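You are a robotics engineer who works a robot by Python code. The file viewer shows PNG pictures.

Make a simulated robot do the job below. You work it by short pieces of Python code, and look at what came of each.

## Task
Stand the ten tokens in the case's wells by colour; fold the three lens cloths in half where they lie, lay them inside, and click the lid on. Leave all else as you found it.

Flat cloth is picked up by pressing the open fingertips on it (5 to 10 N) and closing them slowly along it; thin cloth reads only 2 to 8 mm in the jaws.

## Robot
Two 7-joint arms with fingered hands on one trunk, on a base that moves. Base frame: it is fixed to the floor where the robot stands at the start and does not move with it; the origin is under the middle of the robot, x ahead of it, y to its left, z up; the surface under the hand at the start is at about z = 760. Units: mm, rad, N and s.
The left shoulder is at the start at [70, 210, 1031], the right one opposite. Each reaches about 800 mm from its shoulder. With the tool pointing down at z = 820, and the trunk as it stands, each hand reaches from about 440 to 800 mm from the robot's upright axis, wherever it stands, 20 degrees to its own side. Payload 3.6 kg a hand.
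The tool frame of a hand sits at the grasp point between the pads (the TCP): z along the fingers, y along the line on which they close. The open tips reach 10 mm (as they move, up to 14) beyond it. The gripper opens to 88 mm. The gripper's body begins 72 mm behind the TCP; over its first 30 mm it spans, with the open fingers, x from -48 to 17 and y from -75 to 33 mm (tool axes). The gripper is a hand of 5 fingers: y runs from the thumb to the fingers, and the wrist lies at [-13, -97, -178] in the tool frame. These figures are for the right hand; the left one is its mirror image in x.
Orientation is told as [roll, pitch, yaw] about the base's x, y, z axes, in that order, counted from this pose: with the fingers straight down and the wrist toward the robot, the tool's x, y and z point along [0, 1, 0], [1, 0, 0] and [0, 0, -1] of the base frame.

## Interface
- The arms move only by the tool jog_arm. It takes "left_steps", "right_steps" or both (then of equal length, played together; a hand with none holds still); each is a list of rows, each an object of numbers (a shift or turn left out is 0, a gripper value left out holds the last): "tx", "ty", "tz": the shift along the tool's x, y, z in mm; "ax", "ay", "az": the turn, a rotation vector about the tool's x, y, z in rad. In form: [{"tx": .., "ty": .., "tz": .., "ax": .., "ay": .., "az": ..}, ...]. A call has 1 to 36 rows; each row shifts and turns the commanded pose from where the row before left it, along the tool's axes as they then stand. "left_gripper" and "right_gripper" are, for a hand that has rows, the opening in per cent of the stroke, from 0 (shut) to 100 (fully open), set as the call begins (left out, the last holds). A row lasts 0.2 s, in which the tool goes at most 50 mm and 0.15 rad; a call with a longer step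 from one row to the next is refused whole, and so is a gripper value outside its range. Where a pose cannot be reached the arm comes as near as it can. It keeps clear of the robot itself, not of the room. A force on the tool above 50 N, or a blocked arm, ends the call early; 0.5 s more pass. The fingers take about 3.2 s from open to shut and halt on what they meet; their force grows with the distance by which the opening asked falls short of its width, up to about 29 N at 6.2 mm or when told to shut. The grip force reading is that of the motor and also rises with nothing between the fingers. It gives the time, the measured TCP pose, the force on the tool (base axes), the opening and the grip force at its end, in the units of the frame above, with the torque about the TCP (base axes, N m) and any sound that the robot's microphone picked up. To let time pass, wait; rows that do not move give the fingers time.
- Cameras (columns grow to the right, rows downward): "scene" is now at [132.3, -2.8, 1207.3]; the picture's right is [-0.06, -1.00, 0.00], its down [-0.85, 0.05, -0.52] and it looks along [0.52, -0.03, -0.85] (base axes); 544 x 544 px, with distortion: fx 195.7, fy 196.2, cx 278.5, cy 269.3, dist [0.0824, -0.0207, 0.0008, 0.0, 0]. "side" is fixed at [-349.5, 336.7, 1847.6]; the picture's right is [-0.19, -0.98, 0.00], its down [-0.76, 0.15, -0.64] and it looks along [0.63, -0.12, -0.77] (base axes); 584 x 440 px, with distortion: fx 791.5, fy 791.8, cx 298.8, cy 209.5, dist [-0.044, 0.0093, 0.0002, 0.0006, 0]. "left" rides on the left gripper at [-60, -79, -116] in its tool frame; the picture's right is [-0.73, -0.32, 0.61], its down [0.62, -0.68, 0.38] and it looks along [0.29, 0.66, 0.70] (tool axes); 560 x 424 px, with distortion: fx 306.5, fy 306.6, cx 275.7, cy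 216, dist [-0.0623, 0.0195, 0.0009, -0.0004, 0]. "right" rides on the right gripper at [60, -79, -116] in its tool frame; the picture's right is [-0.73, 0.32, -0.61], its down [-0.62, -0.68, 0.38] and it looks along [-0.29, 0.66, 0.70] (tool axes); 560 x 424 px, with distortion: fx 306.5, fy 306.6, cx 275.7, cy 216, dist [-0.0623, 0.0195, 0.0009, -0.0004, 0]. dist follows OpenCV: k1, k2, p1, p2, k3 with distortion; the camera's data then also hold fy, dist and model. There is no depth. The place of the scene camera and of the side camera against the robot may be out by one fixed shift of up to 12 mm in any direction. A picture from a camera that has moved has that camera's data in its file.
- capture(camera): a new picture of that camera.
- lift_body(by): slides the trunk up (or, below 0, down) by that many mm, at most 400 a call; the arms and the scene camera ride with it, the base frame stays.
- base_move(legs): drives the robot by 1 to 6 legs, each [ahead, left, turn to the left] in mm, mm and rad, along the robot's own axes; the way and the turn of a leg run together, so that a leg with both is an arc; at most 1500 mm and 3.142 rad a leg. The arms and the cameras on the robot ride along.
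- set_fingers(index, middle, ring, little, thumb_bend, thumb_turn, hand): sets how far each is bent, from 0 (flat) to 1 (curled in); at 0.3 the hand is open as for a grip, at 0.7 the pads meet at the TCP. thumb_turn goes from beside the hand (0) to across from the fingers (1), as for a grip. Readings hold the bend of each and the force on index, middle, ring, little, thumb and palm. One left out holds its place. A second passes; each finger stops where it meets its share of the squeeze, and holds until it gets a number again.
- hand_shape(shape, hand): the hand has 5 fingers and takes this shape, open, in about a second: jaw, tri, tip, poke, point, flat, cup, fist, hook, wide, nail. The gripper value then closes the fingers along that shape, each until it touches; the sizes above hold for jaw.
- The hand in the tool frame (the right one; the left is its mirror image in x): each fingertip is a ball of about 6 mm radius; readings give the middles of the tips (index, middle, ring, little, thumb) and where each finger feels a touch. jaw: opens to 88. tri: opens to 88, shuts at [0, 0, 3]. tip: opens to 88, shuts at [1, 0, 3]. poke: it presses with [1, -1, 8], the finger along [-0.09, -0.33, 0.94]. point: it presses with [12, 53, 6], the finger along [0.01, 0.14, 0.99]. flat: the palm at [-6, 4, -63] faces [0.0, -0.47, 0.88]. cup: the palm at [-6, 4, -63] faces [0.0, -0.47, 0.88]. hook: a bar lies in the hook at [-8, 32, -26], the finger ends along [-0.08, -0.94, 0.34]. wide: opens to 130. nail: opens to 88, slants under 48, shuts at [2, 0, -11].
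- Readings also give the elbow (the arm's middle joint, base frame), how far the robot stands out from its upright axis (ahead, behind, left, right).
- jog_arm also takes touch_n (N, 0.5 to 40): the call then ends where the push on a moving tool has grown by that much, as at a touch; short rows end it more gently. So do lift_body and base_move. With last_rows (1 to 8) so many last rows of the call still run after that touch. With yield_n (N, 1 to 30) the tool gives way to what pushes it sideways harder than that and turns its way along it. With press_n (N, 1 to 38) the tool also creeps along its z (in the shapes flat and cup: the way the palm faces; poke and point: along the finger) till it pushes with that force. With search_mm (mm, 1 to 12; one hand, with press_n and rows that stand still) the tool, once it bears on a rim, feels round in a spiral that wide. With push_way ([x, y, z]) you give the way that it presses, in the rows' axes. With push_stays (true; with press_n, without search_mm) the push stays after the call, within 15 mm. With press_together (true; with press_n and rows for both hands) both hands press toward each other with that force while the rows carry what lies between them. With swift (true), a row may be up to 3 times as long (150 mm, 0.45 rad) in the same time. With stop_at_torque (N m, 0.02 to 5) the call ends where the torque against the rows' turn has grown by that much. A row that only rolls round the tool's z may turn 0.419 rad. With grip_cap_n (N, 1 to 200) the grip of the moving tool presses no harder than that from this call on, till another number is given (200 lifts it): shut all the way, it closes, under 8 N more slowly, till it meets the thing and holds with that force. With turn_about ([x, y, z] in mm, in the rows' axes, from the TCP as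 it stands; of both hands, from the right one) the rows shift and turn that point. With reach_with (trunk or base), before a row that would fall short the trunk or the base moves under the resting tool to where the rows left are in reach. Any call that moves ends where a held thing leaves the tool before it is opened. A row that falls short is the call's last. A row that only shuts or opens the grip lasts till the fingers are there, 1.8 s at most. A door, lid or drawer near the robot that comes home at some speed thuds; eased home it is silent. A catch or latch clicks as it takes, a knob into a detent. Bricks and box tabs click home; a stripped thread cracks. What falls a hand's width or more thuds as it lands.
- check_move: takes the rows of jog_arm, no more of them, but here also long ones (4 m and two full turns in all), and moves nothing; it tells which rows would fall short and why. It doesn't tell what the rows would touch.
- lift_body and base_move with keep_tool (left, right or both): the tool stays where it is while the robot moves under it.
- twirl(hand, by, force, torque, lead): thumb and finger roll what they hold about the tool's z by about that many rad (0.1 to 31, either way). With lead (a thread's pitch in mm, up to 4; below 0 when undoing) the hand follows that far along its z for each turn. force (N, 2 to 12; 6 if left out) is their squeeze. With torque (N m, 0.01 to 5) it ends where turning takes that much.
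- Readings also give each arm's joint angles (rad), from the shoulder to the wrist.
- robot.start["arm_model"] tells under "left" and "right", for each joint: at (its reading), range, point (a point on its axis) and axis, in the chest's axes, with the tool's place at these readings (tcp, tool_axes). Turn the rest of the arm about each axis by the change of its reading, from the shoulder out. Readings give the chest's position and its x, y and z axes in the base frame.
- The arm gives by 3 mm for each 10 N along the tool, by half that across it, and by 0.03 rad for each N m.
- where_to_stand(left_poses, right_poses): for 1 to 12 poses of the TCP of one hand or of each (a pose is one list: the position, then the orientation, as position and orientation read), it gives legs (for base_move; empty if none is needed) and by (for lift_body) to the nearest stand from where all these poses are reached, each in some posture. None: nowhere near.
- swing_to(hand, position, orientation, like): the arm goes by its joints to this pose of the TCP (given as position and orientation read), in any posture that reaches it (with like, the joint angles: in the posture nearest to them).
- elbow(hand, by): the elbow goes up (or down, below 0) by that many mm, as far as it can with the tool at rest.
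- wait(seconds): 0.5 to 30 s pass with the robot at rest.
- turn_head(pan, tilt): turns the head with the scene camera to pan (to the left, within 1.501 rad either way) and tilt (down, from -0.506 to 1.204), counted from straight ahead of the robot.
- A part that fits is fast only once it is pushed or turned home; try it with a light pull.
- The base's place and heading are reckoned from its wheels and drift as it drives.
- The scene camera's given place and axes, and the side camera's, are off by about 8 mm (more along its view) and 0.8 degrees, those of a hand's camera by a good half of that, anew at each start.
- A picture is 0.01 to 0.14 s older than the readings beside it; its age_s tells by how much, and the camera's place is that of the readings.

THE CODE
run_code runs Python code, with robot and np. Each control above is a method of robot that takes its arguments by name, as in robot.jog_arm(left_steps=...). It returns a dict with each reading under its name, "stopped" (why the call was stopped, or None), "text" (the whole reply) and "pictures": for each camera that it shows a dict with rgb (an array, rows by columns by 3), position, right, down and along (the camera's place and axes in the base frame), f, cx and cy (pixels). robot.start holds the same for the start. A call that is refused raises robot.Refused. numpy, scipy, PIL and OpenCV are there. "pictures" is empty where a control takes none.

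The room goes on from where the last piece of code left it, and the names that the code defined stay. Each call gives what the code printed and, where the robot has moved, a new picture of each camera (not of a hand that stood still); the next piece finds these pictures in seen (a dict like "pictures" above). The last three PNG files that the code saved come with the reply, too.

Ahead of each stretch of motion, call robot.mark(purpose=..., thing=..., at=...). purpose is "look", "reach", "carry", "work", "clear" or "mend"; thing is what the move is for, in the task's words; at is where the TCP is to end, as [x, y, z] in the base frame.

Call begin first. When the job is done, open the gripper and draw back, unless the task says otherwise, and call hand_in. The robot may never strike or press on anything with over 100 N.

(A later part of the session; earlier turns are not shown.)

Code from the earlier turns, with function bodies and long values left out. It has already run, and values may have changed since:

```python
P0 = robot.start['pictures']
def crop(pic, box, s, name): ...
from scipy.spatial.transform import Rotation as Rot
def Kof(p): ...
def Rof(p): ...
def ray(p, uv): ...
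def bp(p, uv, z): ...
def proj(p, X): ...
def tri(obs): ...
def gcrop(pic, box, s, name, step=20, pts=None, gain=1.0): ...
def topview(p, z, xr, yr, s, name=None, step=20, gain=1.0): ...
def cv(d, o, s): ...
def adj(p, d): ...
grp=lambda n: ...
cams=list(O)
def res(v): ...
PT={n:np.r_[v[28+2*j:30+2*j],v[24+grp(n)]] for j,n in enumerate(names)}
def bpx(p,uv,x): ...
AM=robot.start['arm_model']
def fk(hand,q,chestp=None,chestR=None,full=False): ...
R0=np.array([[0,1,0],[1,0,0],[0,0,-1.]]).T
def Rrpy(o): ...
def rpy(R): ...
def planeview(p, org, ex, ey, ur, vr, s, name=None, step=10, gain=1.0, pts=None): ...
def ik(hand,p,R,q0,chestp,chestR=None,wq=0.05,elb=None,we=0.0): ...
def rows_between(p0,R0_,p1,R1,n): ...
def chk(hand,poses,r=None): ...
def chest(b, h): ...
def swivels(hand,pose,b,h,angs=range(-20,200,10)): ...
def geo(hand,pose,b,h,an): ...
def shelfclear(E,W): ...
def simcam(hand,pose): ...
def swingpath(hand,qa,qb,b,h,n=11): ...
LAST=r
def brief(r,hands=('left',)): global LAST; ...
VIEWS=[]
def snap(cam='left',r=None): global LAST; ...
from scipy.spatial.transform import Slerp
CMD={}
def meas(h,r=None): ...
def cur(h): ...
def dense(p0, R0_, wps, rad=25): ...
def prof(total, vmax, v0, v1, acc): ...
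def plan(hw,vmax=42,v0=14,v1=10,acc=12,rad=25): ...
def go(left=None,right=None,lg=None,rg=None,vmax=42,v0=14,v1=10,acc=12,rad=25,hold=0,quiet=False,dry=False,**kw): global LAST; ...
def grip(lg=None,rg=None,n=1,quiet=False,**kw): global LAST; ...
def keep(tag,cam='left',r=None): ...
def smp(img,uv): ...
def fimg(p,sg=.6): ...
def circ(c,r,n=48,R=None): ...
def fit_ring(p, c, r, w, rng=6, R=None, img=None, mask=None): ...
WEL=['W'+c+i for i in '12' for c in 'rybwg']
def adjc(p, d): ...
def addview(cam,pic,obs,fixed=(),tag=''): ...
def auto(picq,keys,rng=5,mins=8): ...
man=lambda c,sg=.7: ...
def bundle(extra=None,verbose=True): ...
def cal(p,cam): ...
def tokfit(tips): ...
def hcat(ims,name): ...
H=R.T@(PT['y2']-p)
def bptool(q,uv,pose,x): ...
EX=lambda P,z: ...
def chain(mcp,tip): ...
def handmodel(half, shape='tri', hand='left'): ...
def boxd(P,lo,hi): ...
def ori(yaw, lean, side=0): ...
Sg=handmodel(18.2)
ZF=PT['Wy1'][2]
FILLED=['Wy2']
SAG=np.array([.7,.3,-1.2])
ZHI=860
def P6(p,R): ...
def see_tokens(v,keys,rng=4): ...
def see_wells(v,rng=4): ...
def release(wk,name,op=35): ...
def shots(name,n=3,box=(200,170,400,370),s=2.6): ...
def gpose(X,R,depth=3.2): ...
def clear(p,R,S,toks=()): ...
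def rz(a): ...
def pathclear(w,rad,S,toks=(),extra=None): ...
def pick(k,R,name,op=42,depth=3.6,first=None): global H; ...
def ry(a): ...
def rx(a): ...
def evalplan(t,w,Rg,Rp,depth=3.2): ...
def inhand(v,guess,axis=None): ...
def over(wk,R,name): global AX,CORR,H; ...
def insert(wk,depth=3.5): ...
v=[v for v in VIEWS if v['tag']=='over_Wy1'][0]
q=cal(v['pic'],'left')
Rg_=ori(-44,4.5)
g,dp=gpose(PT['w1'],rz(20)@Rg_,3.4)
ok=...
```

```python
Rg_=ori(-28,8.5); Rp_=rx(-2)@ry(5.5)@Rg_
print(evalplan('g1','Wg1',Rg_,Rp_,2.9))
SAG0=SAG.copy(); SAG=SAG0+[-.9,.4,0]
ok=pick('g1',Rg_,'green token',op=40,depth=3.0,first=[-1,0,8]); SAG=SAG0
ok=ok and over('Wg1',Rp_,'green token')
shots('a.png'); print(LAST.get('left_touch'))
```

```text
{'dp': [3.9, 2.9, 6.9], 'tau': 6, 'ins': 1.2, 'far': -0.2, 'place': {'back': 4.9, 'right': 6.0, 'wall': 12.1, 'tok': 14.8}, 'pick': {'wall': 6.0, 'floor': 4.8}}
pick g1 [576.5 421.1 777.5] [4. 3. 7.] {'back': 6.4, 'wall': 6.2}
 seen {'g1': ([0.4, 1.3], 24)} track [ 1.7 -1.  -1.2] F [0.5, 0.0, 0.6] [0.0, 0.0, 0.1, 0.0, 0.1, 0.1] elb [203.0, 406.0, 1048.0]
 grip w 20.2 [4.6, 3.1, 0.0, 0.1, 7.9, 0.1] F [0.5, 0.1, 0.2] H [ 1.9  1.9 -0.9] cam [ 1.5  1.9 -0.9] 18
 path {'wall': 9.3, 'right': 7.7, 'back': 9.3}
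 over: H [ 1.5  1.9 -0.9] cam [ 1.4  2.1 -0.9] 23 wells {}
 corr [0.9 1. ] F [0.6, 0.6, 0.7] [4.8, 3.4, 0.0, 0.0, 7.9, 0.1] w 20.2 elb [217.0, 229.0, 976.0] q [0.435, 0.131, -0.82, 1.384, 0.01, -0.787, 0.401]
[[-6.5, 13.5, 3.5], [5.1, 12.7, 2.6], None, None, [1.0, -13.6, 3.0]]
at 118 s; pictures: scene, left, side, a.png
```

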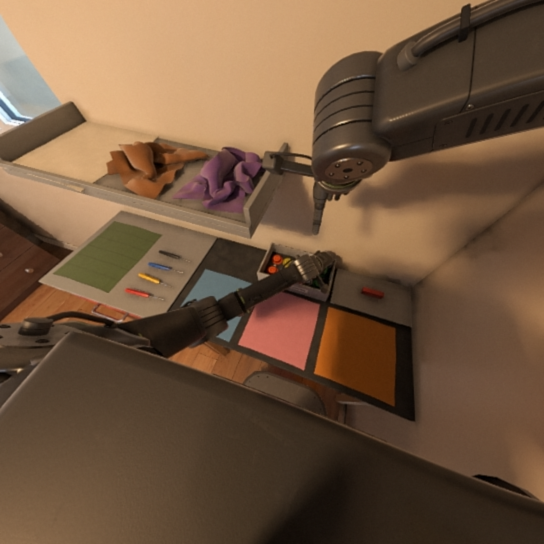

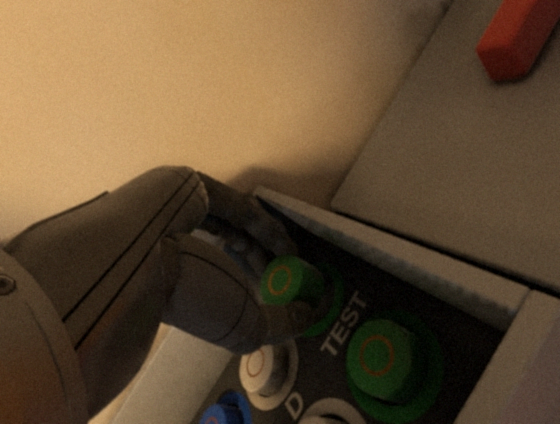

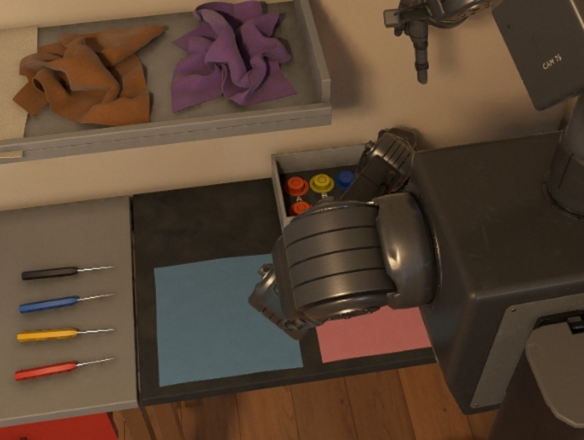

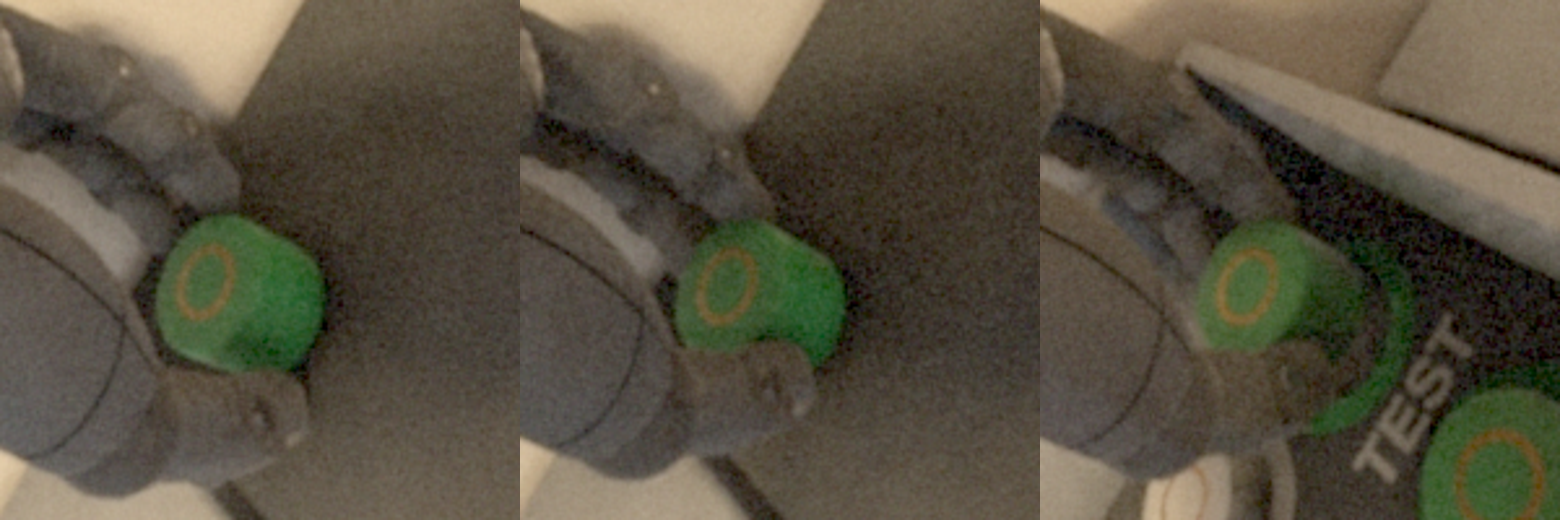

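```python
v=VIEWS[-1]; q=cal(v['pic'],'left'); p,Rr=v['pose']
for k in ['Wg1','Ww1','Wg2']:
    uv,s=fit_ring(q,PT[k],18.75,4.5,rng=3); print(k,bp(q,uv,ZF)-PT[k],s)
n=-(Rr@AX); Rc=Rot.align_vectors([n],[[0,0,1.]])[0].as_matrix()
pts=np.r_[proj(q,circ(PT['Wg1'],15.5,30)),proj(q,circ(PT['Wg1'],22,40)),proj(q,circ(p+Rr@(H+19.4*AX),14,20,Rc)),proj(q,circ(p+Rr@H,14,20,Rc)),proj(q,circ(PT['Ww1'],22,30)),proj(q,circ(PT['Wg2'],22,40))]
gcrop(v['pic'],(230,230,450,424),6,'a.png',0,gain=2.3,pts=pts)
print(p+Rr@(H+19.4*AX),PT['Wg1'],CMD['left'][0]-p)
```

```text
Wg1 [0.8 1.7 0. ] 4.347713654231816
Ww1 [-1.1  1.2  0. ] 18.924980685506377
Wg2 [-0.6  1.2  0. ] 5.483168241368254
[563.9 -25.5 787.7] [565.1 -24.9 777.9] [ 1.5  0.8 -2.1]
at 118 s; pictures: a.png
```

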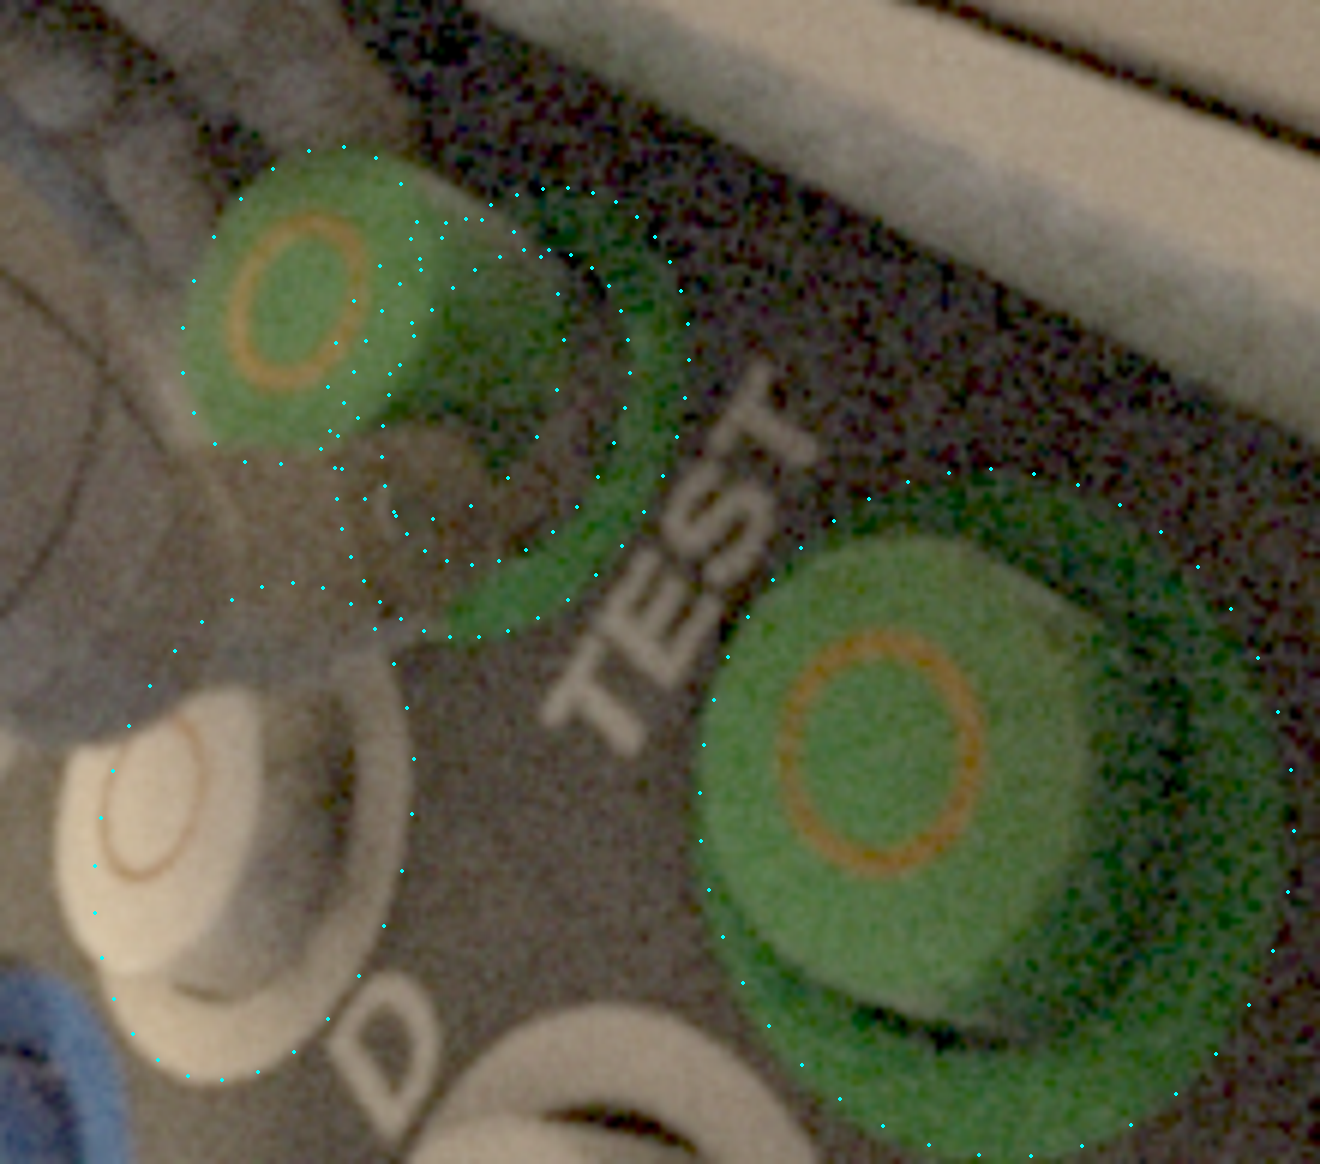

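```python
CORR=np.array([.3,1.2])
ok=insert('Wg1',1.9); print(LAST.get('left_touch'))
p,Rr=meas('left'); T=p+Rr@(H+19.4*AX)
if ZF-T[2]>1 and np.linalg.norm((T-PT['Wg1'])[:2]-[0,.7])<1.2:
    release('Wg1','green token',30); print(LAST.get('left_touch'))
    shots('a.png',2,(200,190,440,410),3.2)
```

```text
in: bottom [564.9 -24.2 776. ] off [-0.2  0.7] depth 1.9 F [0.7, 0.4, 0.5] [4.8, 3.5, 0.0, 0.0, 7.8, 0.1] None
[[-6.8, 12.7, 2.9], [5.0, 12.2, 3.4], None, None, [-0.6, -13.7, 3.0]]
 released: off [0.7 0.6] 16 F [0.4, 0.5, 1.1] [0.0, 0.0, 0.1, 0.0, 0.5, 0.0] 23.8
[None, None, None, None, [-3.2, -23.9, 10.3]]
at 121 s; pictures: scene, left, side, a.png
```

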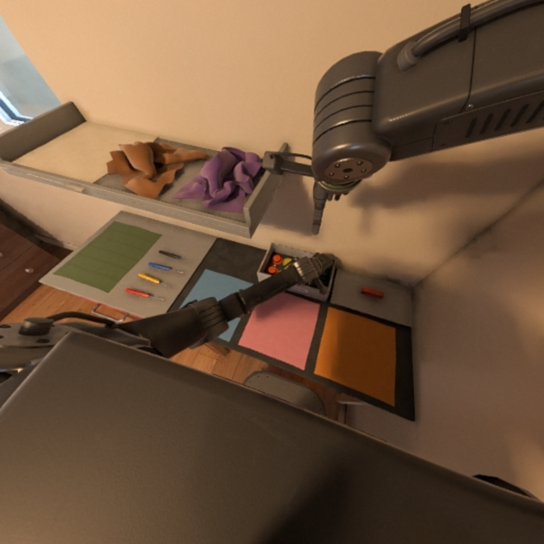

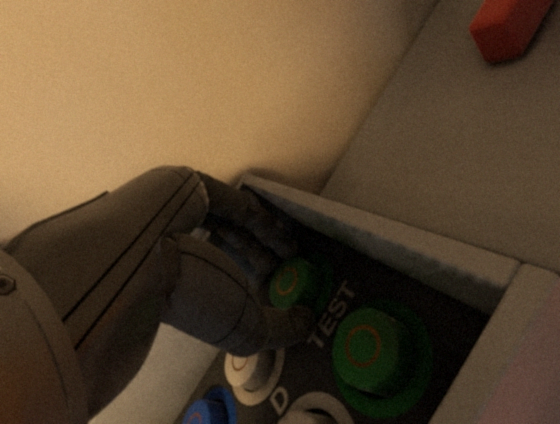

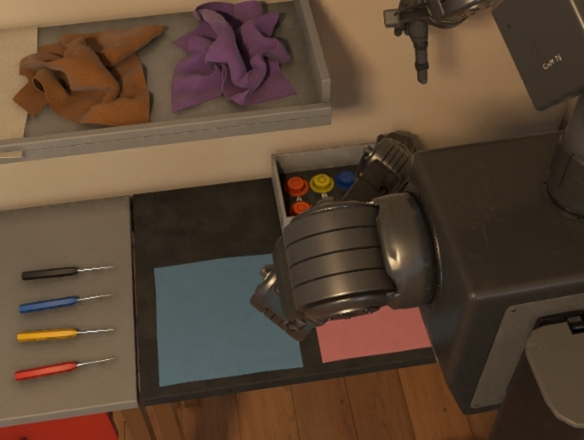

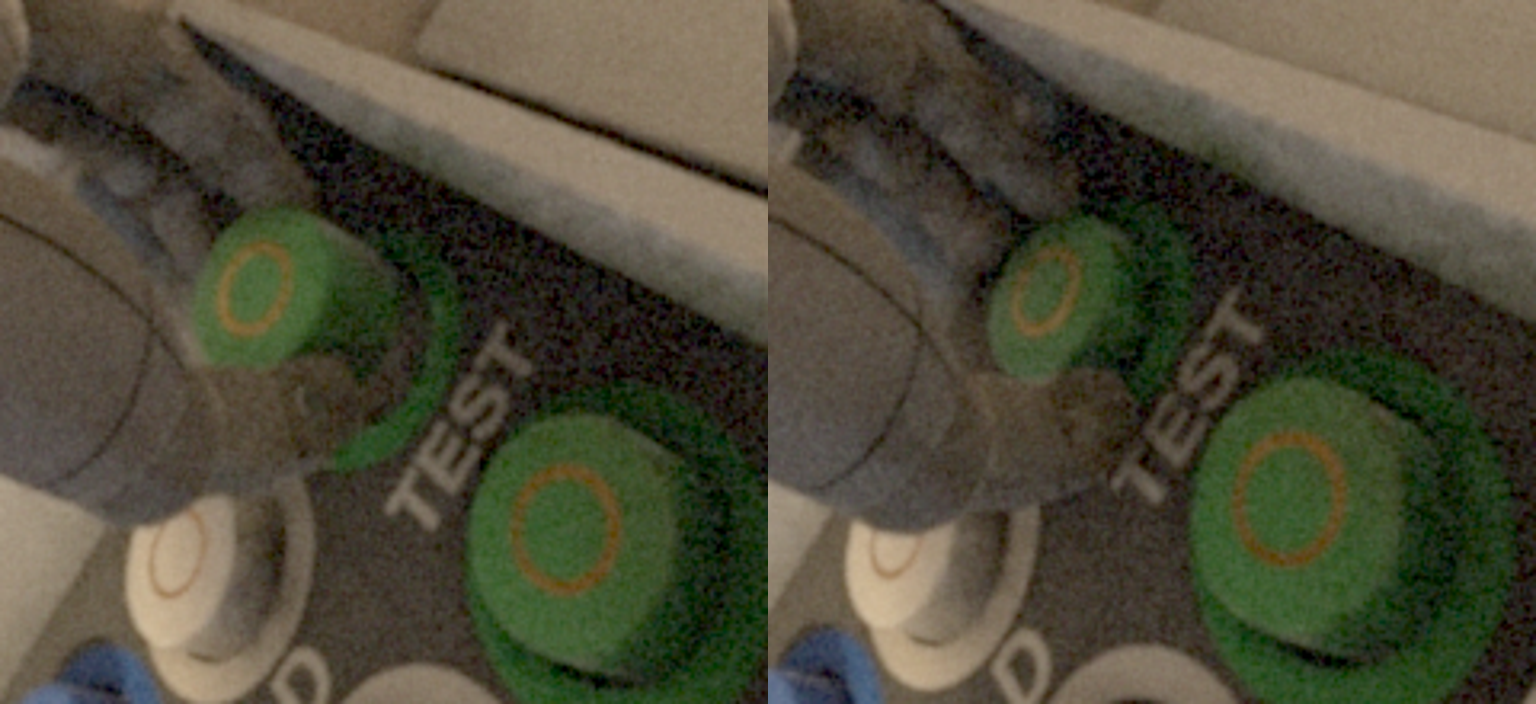

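```python
Sq=cal(P0['scene'],'scene')
CL={}
for c,uvs in dict(blue=[(105.5,262.4),(192.2,261.1),(170,347.5),(57.5,352.5)],pink=[(203.1,259.6),(283.5,258.1),(286.3,342),(184.5,345.5)],orange=[(293.6,257.5),(373.6,255.3),(403,340),(299.7,340.7)]).items():
    CL[c]=np.array([bp(Sq,uv,762.5) for uv in uvs]); print(c,CL[c][:,:2].ravel(),CL[c].mean(0))
print('front edge',bp(Sq,(429.5,347),761),bp(Sq,(38,363),761))
def feas(hand,pose,b,h,angs=range(-10,100,10)):
    o=[]
    for an in angs:
        g=geo(hand,pose,b,h,an)
        if g is None: return 'far'
        if g[4]<1.33 and g[3]>260: o.append((an,g[1]))
    if not o: return 'd%d none'%g[3]
    return 'd%d sw%d..%d Ey%d'%(g[3],o[0][0],o[-1][0],o[0][1][1])
def pair(cy,x,z,pitch,sp=75,toe=.2):
    return P6([x,cy+sp,z],ry(pitch)@rz(-np.degrees(toe))@R0),P6([x,cy-sp,z],ry(pitch)@rz(np.degrees(toe))@R0)
for b,h in [((-140,90,0),215),((-160,90,0),160),((-140,110,-.3),215),((-140,220,0),215)]:
    print(b,h)
    for nm,cy in [('blue',320),('pink',71),('orange',-177)]:
        for x,z,pt in [(335,770,0),(370,880,10),(280,780,30),(275,770,0),(300,935,15)]:
            l,r_=pair(cy,x,z,pt); print('   ',nm,x,z,pt,'L',feas('left',l,b,h),'| R',feas('right',r_,b,h))
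    for x,z,pt in [(585,930,25),(505,815,5)]:
        l,r_=pair(68,x,z,pt); print('    case',x,z,pt,'L',feas('left',l,b,h),'| R',feas('right',r_,b,h))
    print('    lid',feas('right',[528,-203,785,0,0,0],b,h),feas('right',[533,68,850,0,0,0],b,h))
```

```text
blue [452.3 424.4 442.8 205.  223.4 213.1 233.9 431.8] [338.1 318.6 762.5]
pink [446.  176.6 436.9 -44.6 215.4 -33.3 224.8 184.1] [330.8  70.7 762.5]
orange [ 437.1  -72.9  429.6 -293.9  207.1 -283.4  216.3  -62.7] [ 322.5 -178.2  762.5]
front edge [ 191.7 -332.2  761. ] [217.3 460.4 761. ]
(-140, 90, 0) 215
    blue 335 770 0 L d448 sw-10..90 Ey283 | R d544 sw-10..90 Ey15
    blue 370 880 10 L d398 sw-10..90 Ey286 | R d504 sw-10..90 Ey23
    blue 280 780 30 L d420 sw-10..90 Ey230 | R d521 sw-10..60 Ey-25
    blue 275 770 0 L d409 sw-10..90 Ey260 | R d513 sw-10..90 Ey-3
    blue 300 935 15 L d310 sw10..90 Ey343 | R d438 sw-10..0 Ey12
    pink 335 770 0 L d446 sw-10..90 Ey250 | R d437 sw-10..90 Ey-79
    pink 370 880 10 L d395 sw-10..90 Ey239 | R d386 sw-10..90 Ey-69
    pink 280 780 30 L d417 sw-10..80 Ey306 | R d408 sw-10..90 Ey-125
    pink 275 770 0 L d407 sw-10..90 Ey269 | R d397 sw-10..90 Ey-93
    pink 300 935 15 L d307 sw-10..30 Ey254 | R d295 sw-10..90 Ey-81
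    orange 335 770 0 L d566 sw-10..90 Ey137 | R d458 sw-10..90 Ey-119
    orange 370 880 10 L d527 sw-10..90 Ey133 | R d409 sw-10..90 Ey-123
    orange 280 780 30 L d544 sw-10..90 Ey172 | R d430 sw-10..90 Ey-65
    orange 275 770 0 L d535 sw-10..90 Ey156 | R d420 sw-10..90 Ey-94
    orange 300 935 15 L d464 sw-10..0 Ey144 | R d325 sw10..90 Ey-174
    case 585 930 25 L d543 sw-10..90 Ey224 | R d535 sw-10..90 Ey-64
    case 505 815 5 L d547 sw-10..90 Ey228 | R d539 sw-10..90 Ey-67
    lid d580 sw-10..90 Ey-150 d576 sw-10..90 Ey-27
(-160, 90, 0) 160
    blue 335 770 0 L d429 sw-10..90 Ey289 | R d529 sw-10..90 Ey22
    blue 370 880 10 L d389 sw10..90 Ey371 | R d497 sw-10..90 Ey36
    blue 280 780 30 L d384 sw-10..90 Ey235 | R d493 sw-10..50 Ey-22
    blue 275 770 0 L d384 sw-10..90 Ey268 | R d494 sw-10..90 Ey6
    blue 300 935 15 L d302 sw30..90 Ey447 | R d433 none
    pink 335 770 0 L d426 sw-10..90 Ey241 | R d418 sw-10..90 Ey-71
    pink 370 880 10 L d387 sw-10..90 Ey226 | R d377 sw-10..90 Ey-60
    pink 280 780 30 L d381 sw-10..80 Ey294 | R d371 sw-10..90 Ey-114
    pink 275 770 0 L d382 sw-10..90 Ey256 | R d372 sw-10..90 Ey-83
    pink 300 935 15 L d299 none | R d286 sw80..90 Ey-324
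    orange 335 770 0 L d550 sw-10..90 Ey133 | R d439 sw-10..90 Ey-126
    orange 370 880 10 L d520 sw-10..90 Ey122 | R d401 sw10..90 Ey-206
    orange 280 780 30 L d516 sw-10..50 Ey172 | R d395 sw-10..90 Ey-69
    orange 275 770 0 L d517 sw-10..90 Ey149 | R d396 sw0..90 Ey-136
    orange 300 935 15 L d459 sw-10..-10 Ey124 | R d317 sw30..90 Ey-276
    case 585 930 25 L d545 sw-10..90 Ey220 | R d537 sw-10..90 Ey-61
    case 505 815 5 L d540 sw-10..90 Ey224 | R d532 sw-10..90 Ey-64
    lid d573 sw-10..90 Ey-148 d575 sw-10..90 Ey-24
(-140, 110, -0.3) 215
    blue 335 770 0 L d413 sw-10..90 Ey252 | R d580 sw-10..90 Ey38
    blue 370 880 10 L d357 sw-10..90 Ey259 | R d543 sw-10..90 Ey40
    blue 280 780 30 L d402 sw-10..90 Ey187 | R d542 sw-10..90 Ey1
    blue 275 770 0 L d380 sw-10..90 Ey223 | R d543 sw-10..90 Ey20
    blue 300 935 15 L d275 sw10..90 Ey303 | R d471 sw-10..90 Ey31
    pink 335 770 0 L d405 sw-10..90 Ey258 | R d485 sw-10..90 Ey-65
    pink 370 880 10 L d347 sw-10..90 Ey245 | R d440 sw-10..90 Ey-57
    pink 280 780 30 L d393 sw-10..60 Ey337 | R d439 sw-10..90 Ey-89
    pink 275 770 0 L d370 sw-10..90 Ey286 | R d440 sw-10..90 Ey-71
    pink 300 935 15 L d262 sw-10..10 Ey274 | R d348 sw-10..90 Ey-59
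    orange 335 770 0 L d529 sw-10..90 Ey152 | R d507 sw-10..90 Ey-138
    orange 370 880 10 L d486 sw-10..90 Ey143 | R d465 sw-10..90 Ey-138
    orange 280 780 30 L d520 sw-10..30 Ey190 | R d464 sw-10..90 Ey-93
    orange 275 770 0 L d503 sw-10..90 Ey172 | R d465 sw-10..90 Ey-117
    orange 300 935 15 L d429 sw-10..-10 Ey154 | R d378 sw0..90 Ey-154
    case 585 930 25 L d489 sw-10..90 Ey216 | R far
    case 505 815 5 L d496 sw-10..90 Ey224 | R far
    lid far far
(-140, 220, 0) 215
    blue 335 770 0 L d429 sw-10..90 Ey391 | R d475 sw-10..90 Ey78
    blue 370 880 10 L d376 sw-10..90 Ey387 | R d428 sw-10..90 Ey91
    blue 280 780 30 L d400 sw-10..90 Ey390 | R d449 sw-10..60 Ey19
    blue 275 770 0 L d388 sw-10..90 Ey388 | R d439 sw-10..90 Ey55
    blue 300 935 15 L d283 sw-10..90 Ey382 | R d349 sw-10..0 Ey75
    pink 335 770 0 L d497 sw-10..90 Ey338 | R d431 sw-10..90 Ey40
    pink 370 880 10 L d452 sw-10..90 Ey325 | R d378 sw-10..90 Ey41
    pink 280 780 30 L d472 sw-10..60 Ey392 | R d401 sw-10..90 Ey68
    pink 275 770 0 L d462 sw-10..90 Ey360 | R d390 sw-10..90 Ey52
    pink 300 935 15 L d378 sw-10..0 Ey340 | R d286 sw-10..90 Ey55
    orange 335 770 0 L far | R d518 sw-10..90 Ey-65
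    orange 370 880 10 L far | R d475 sw0..90 Ey-89
    orange 280 780 30 L far | R d494 sw-10..90 Ey-24
    orange 275 770 0 L far | R d485 sw-10..90 Ey-42
    orange 300 935 15 L d573 sw-10..90 Ey188 | R d406 sw20..90 Ey-127
    case 585 930 25 L d587 sw-10..90 Ey297 | R d531 sw-10..90 Ey12
    case 505 815 5 L d590 sw-10..90 Ey301 | R d534 sw-10..90 Ey13
    lid far d550 sw-10..90 Ey48
at 121 s; pictures: none, as the robot has not moved
```

```python
p0,R0_=cur('left'); RLc=rz(-11.5)@R0; RRc=rz(11.5)@R0
w=[P6(p0+[-1,.5,10],R0_),P6([p0[0]-4,p0[1]+2,ZHI],R0_),P6([500,200,ZHI+5],Slerp([0,1],Rot.from_matrix([R0_,RLc]))(.8).as_matrix()),P6([476,307,ZHI-5],RLc)]
print(pathclear(w,[4,22,40],handmodel(19)))
robot.mark(purpose='clear', thing='green token', at=[476.,307.,855.])
r=go(left=w,rad=[4,22,40],v0=8)
pr=robot.capture(camera='right')['pictures']['right']; Ptok=pr
gcrop(pr,(0,150,240,400),5,'a.png',0,gain=1.5,pts=proj(cal(pr,'right'),[np.r_[PT[k][:2],788.4] for k in WEL]))
robot.mark(purpose='look', thing='floor behind the robot', at=[476.,307.,855.])
r=robot.turn_head(pan=1.5,tilt=.75); LAST=r
```

```text
{'back': 7.5, 'right': 7.0, 'wall': 14.8}
t 124.3 stopped=None
 left p [474.6, 306.5, 856.7] o [-0.005, -0.002, -0.201] F [0.3, 0.6, 0.6] T [-0.04, 0.08, -0.08] w 26.3 gf 0.0 ff [0.0, 0.0, 0.0, 0.1, 0.1, 0.1]
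   q [0.066, 0.929, -0.349, 1.902, 0.686, -0.942, 0.339] elb [110.0, 450.0, 1056.0]
  left joints allow a turn about the tool's z of: [2.618, -0.698]
at 126 s; pictures: scene, left, side, a.png
```

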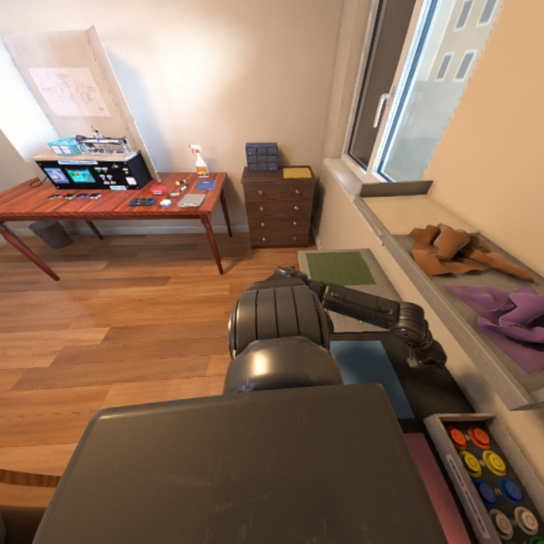

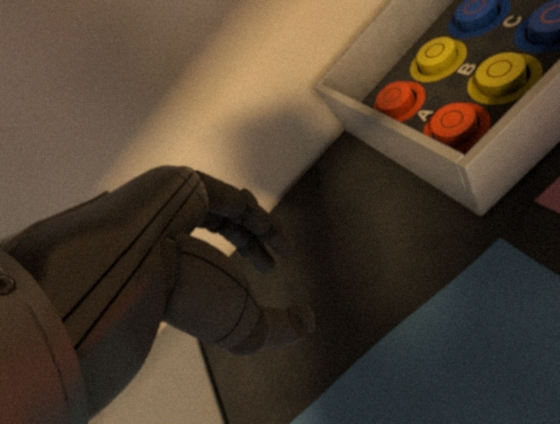

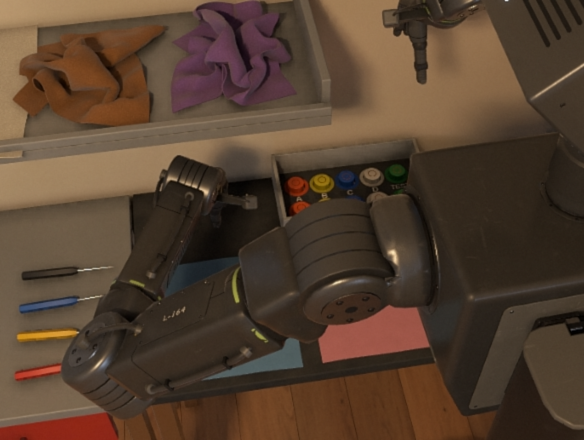

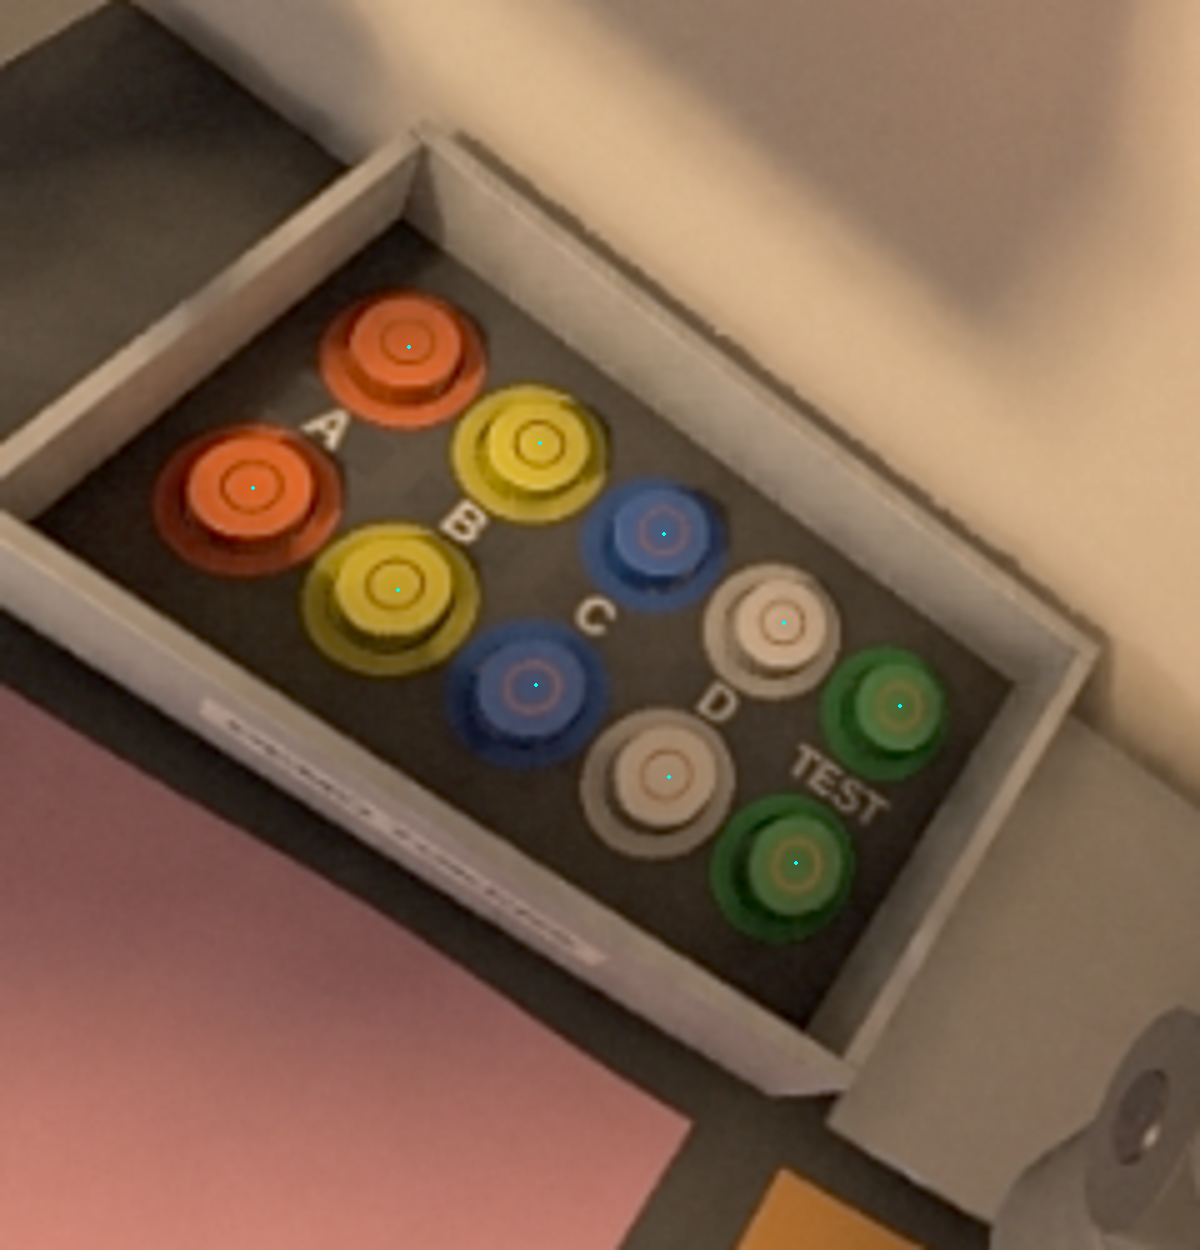

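```python
robot.mark(purpose='reach', thing='blue lens cloth', at=[338.,395.,855.])
r=robot.base_move(legs=[[-137,88,0]]); brief(r,('left','right')); print(r['robot x, y, heading'],r['chest position'],r['stands out'])
CMD.clear()
r=robot.turn_head(pan=.1,tilt=.95); LAST=r
r=robot.hand_shape(shape='jaw',hand='left'); LAST=r
P2={c:robot.capture(camera=c)['pictures'][c] for c in cams}
topview(cal(P2['right'],'right'),762.5,(180,640),(-100,470),2.2,'a.png',20,1.3)
topview(cal(P2['left'],'left'),762.5,(180,640),(-100,470),2.2,'b.png',20,1.3)
```

```text
t 128.3 stopped=None
 left p [336.0, 394.2, 856.4] o [-0.005, -0.002, -0.201] F [0.3, 0.3, 0.1] T [-0.07, 0.04, -0.07] w 26.3 gf 0.0 ff [0.1, 0.0, 0.0, 0.1, 0.0, 0.0]
   q [0.066, 0.929, -0.349, 1.902, 0.686, -0.942, 0.339] elb [-29.0, 538.0, 1055.0]
 right p [303.9, 113.7, 1164.3] o [0.0, 0.004, -0.002] F [-0.3, 0.3, 0.1] T [-0.05, -0.02, -0.03] w 87.8 gf 0.1 ff [0.0, 0.1, 0.0, 0.1, 0.1, 0.0]
   q [2.363, 0.229, -1.997, 2.028, 1.529, -1.157, 1.778] elb [153.0, -166.0, 1454.0]
[-135.2, 92.3, 0.003] [-135.8, 89.1, 1244.8] [530.0, 270.0, 530.0, 320.0]
at 131 s; pictures: scene, right, left, side, a.png, b.png
```

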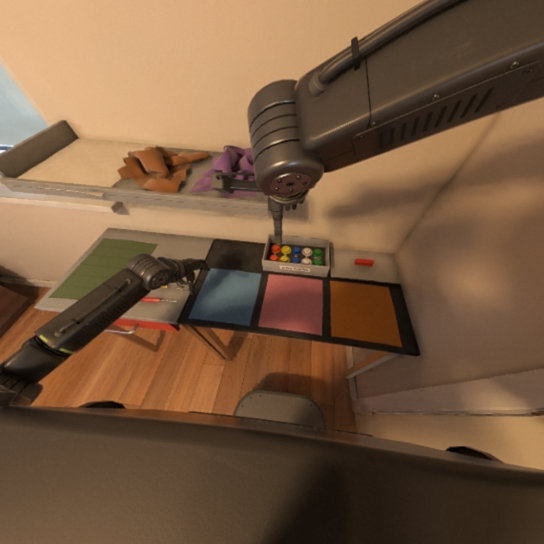

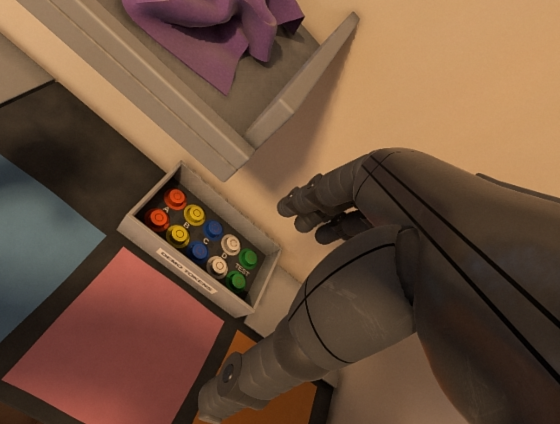

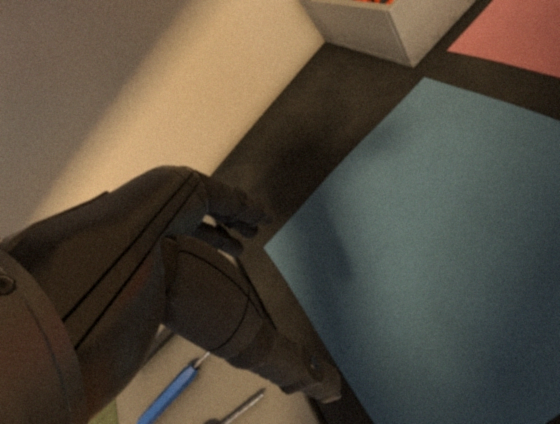

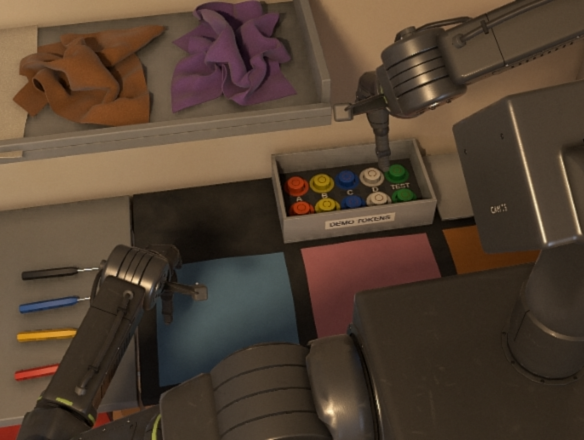

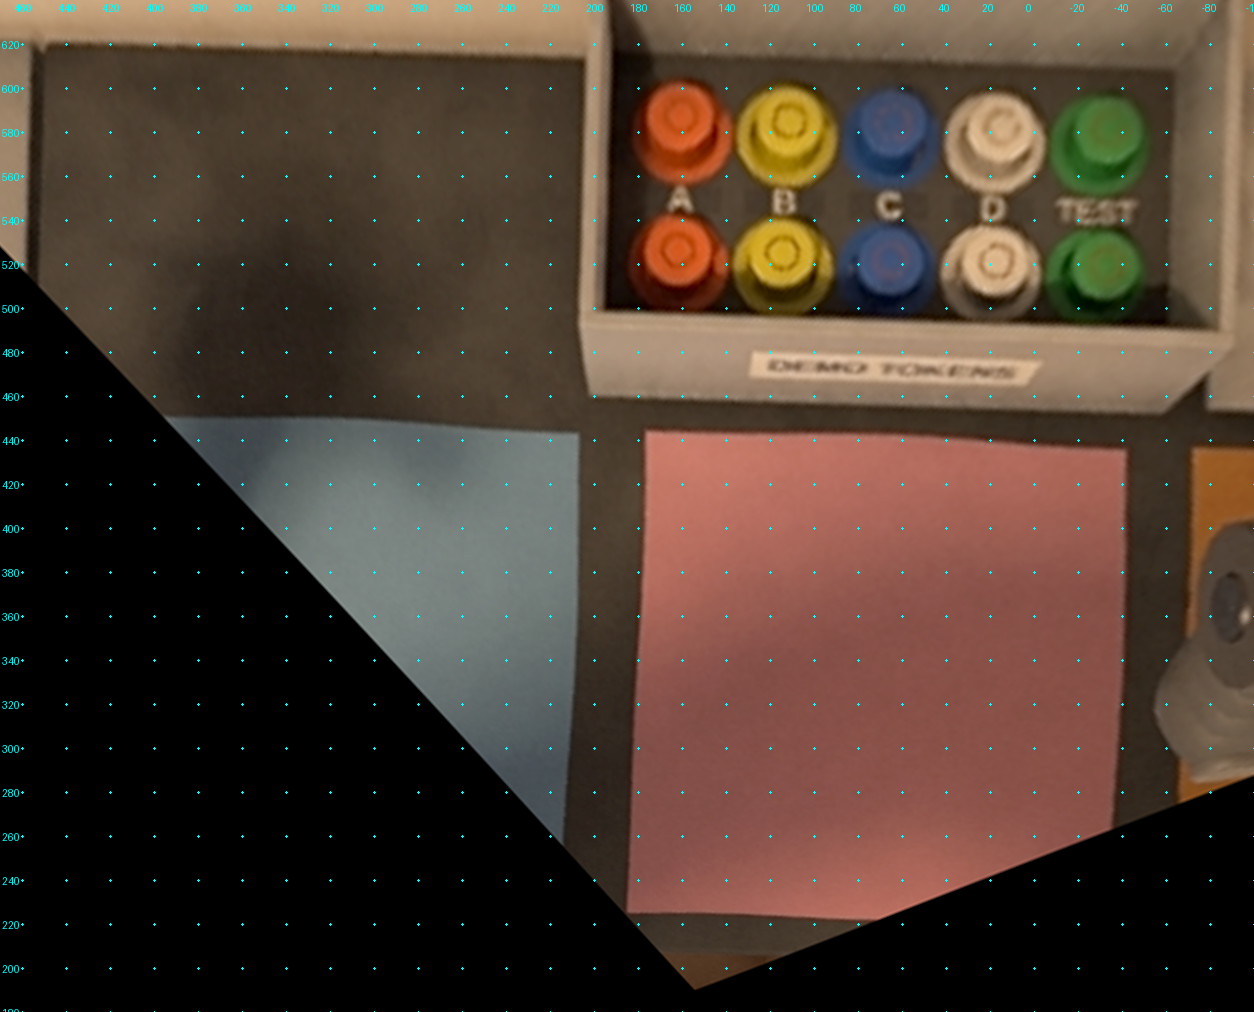

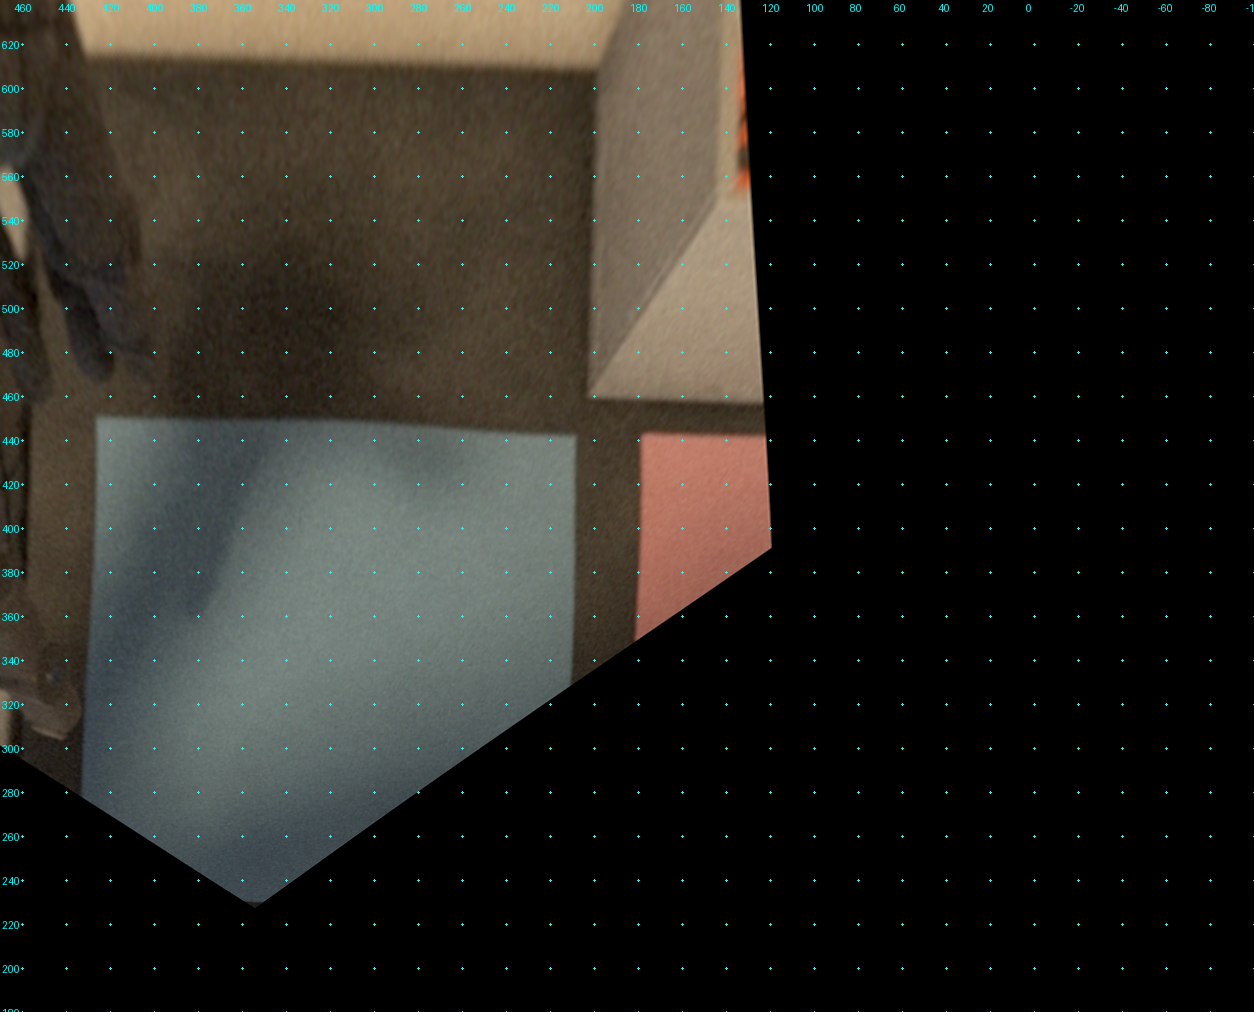

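```python
def simik(hand,w,rad=25,q0=None,r=None,show=6,W=None):
    r=r or LAST; cp=np.array(r['chest position']); C=np.array(r['chest axes']).T
    q=np.array(r[hand+'_joint angles'] if q0 is None else q0); U,X,Rs=dense(*cur(hand),w,rad); rg=np.array(AM[hand]['range']); out=[]
    p00=fk(hand,q,cp,C)[0]-X[0] if q0 is None else 0
    for i in range(0,len(U),4):
        for it in range(3):
            p,R,P,A=fk(hand,q,cp,C,True); e=np.r_[(X[i]+p00-p)/1000,Rot.from_matrix(Rs[i].as_matrix()@R.T).as_rotvec()*.3]
            J=np.r_[np.cross(A,p-P).T/1000,A.T*.3]; w_=np.ones(7)
            for k in range(2):
                Jw=J*w_; dq=w_*(Jw.T@np.linalg.solve(Jw@Jw.T+1e-6*np.eye(6),e))
                w_=np.where((q+dq<rg[:,0]+.02)&(dq<0)|(q+dq>rg[:,1]-.02)&(dq>0),0,w_)
            q=q+dq
        out.append((X[i],q.copy(),P[3],np.linalg.norm(e[:3])*1000))
    for j in np.linspace(0,len(out)-1,show).astype(int): print('   ',out[j][0],np.array2string(out[j][1],precision=2),out[j][2],'err %.1f'%out[j][3])
    return out
RLc=rz(-13)@R0; RRc=rz(9.5)@R0
w=[P6([292,125,1020],R0),P6([335,246,835],RRc)]
simik('right',w,60)
go(right=w,rad=60,dry=True)
cp=np.array(LAST['chest position']);C=np.array(LAST['chest axes']).T
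qb,ep,er,P=ik('right',np.array([335,246,835.]),RRc,np.array([.5,.1,-.8,1.5,0,-1.2,.8]),cp,C,wq=.001,elb=np.array([130,-70,990]),we=.1); print(qb.round(2),ep,er,P[3])
swingpath('right',LAST['right_joint angles'],qb,(-141,89.5,0),214)
```

```text
[ 302.9  114.2 1164.6] [ 2.36  0.23 -2.    2.02  1.53 -1.16  1.77] [ 154.1 -166.4 1453.5] err 0.0
    [ 298.5  118.5 1106.8] [ 2.28  0.16 -2.07  2.08  1.38 -1.11  1.94] [ 174.1 -147.  1433.5] err 0.0
    [ 295.2  124.7 1049.6] [ 2.17  0.08 -2.15  2.08  1.22 -1.1   2.1 ] [ 195.1 -123.4 1404.7] err 0.0
    [300.8 149.6 983.2] [ 2.   -0.04 -2.23  1.96  1.06 -1.07  2.18] [ 216.4  -86.  1356.8] err 0.0
    [317.8 197.6 909. ] [ 1.79 -0.21 -2.31  1.68  0.97 -1.    2.14] [ 224.4  -37.8 1290.2] err 0.0
    [335. 246. 835.] [ 1.54 -0.37 -2.4   1.29  0.94 -0.88  2.01] [ 210.3    5.7 1215.5] err 0.0
12 rows every row is in reach
right fingertips at the last pose, as now bent (base frame): [[382.0, 258.0, 834.0], [386.0, 244.0, 833.0], [388.0, 230.0, 836.0], [388.0, 217.0, 852.0], [286.0, 237.0, 835.0]]
[ 0.7 -0.1 -1.2  1.3 -0.  -1.3  1.1] 1.1013000753116977 0.005289354698960962 [ 122.1  -51.9 1013.2]
  0.0 tcp [ 302.2  112.3 1166.6] rpy [ 0. -0. -0.] wrist [ 204.8   99.6 1344.2] elbow [ 154.  -166.9 1453.9] cam [ 223.3  172.1 1282.9]
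  0.1 tcp [ 316.5  147.4 1145.4] rpy [ 0.01 -0.02  0.13] wrist [ 218.3  120.3 1320.9] elbow [ 186.4 -154.7 1415.8] cam [ 228.5  195.3 1260.5]
  0.2 tcp [ 328.1  181.1 1123.9] rpy [ 0.03 -0.05  0.23] wrist [ 229.7  139.5 1296.4] elbow [ 211.9 -142.6 1372.4] cam [ 233.3  216.7 1238.2]
  0.3 tcp [ 338.2  211.8 1102.2] rpy [ 0.06 -0.08  0.3 ] wrist [ 239.6  156.8 1270.8] elbow [ 229.5 -130.6 1325.2] cam [ 238.6  236.1 1215.3]
  0.4 tcp [ 347.4  237.5 1079.2] rpy [ 0.09 -0.11  0.34] wrist [ 248.1  172.  1243.6] elbow [ 238.7 -118.7 1275.7] cam [ 244.7  253.2 1191.1]
  0.5 tcp [ 356.   257.1 1053.4] rpy [ 0.11 -0.13  0.36] wrist [ 255.4  184.9 1214.1] elbow [ 239.3 -107.1 1225.4] cam [ 251.5  267.7 1164.1]
  0.6 tcp [ 363.5  269.5 1023. ] rpy [ 0.13 -0.15  0.34] wrist [ 260.9  195.5 1181.7] elbow [ 231.3  -95.6 1175.8] cam [ 258.3  279.2 1133.2]
  0.7 tcp [368.1 274.3 986.4] rpy [ 0.13 -0.14  0.31] wrist [ 263.8  203.7 1145.5] elbow [ 215.   -84.3 1128.5] cam [ 263.8  287.5 1097. ]
  0.8 tcp [367.3 271.4 942.6] rpy [ 0.11 -0.12  0.26] wrist [ 262.8  209.7 1105.2] elbow [ 191.   -73.3 1084.8] cam [ 265.8  292.2 1054.7]
  0.9 tcp [357.6 261.4 891.9] rpy [ 0.07 -0.07  0.21] wrist [ 256.1  213.5 1061. ] elbow [ 160.   -62.5 1046.1] cam [ 261.5  293.1 1006.2]
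  1.0 tcp [336.1 245.1 836. ] rpy [ 0.   -0.01  0.17] wrist [ 241.9  215.5 1013.3] elbow [ 123.2  -52.  1013.4] cam [248.  290.3 952.3]
at 133 s; pictures: scene, side
```

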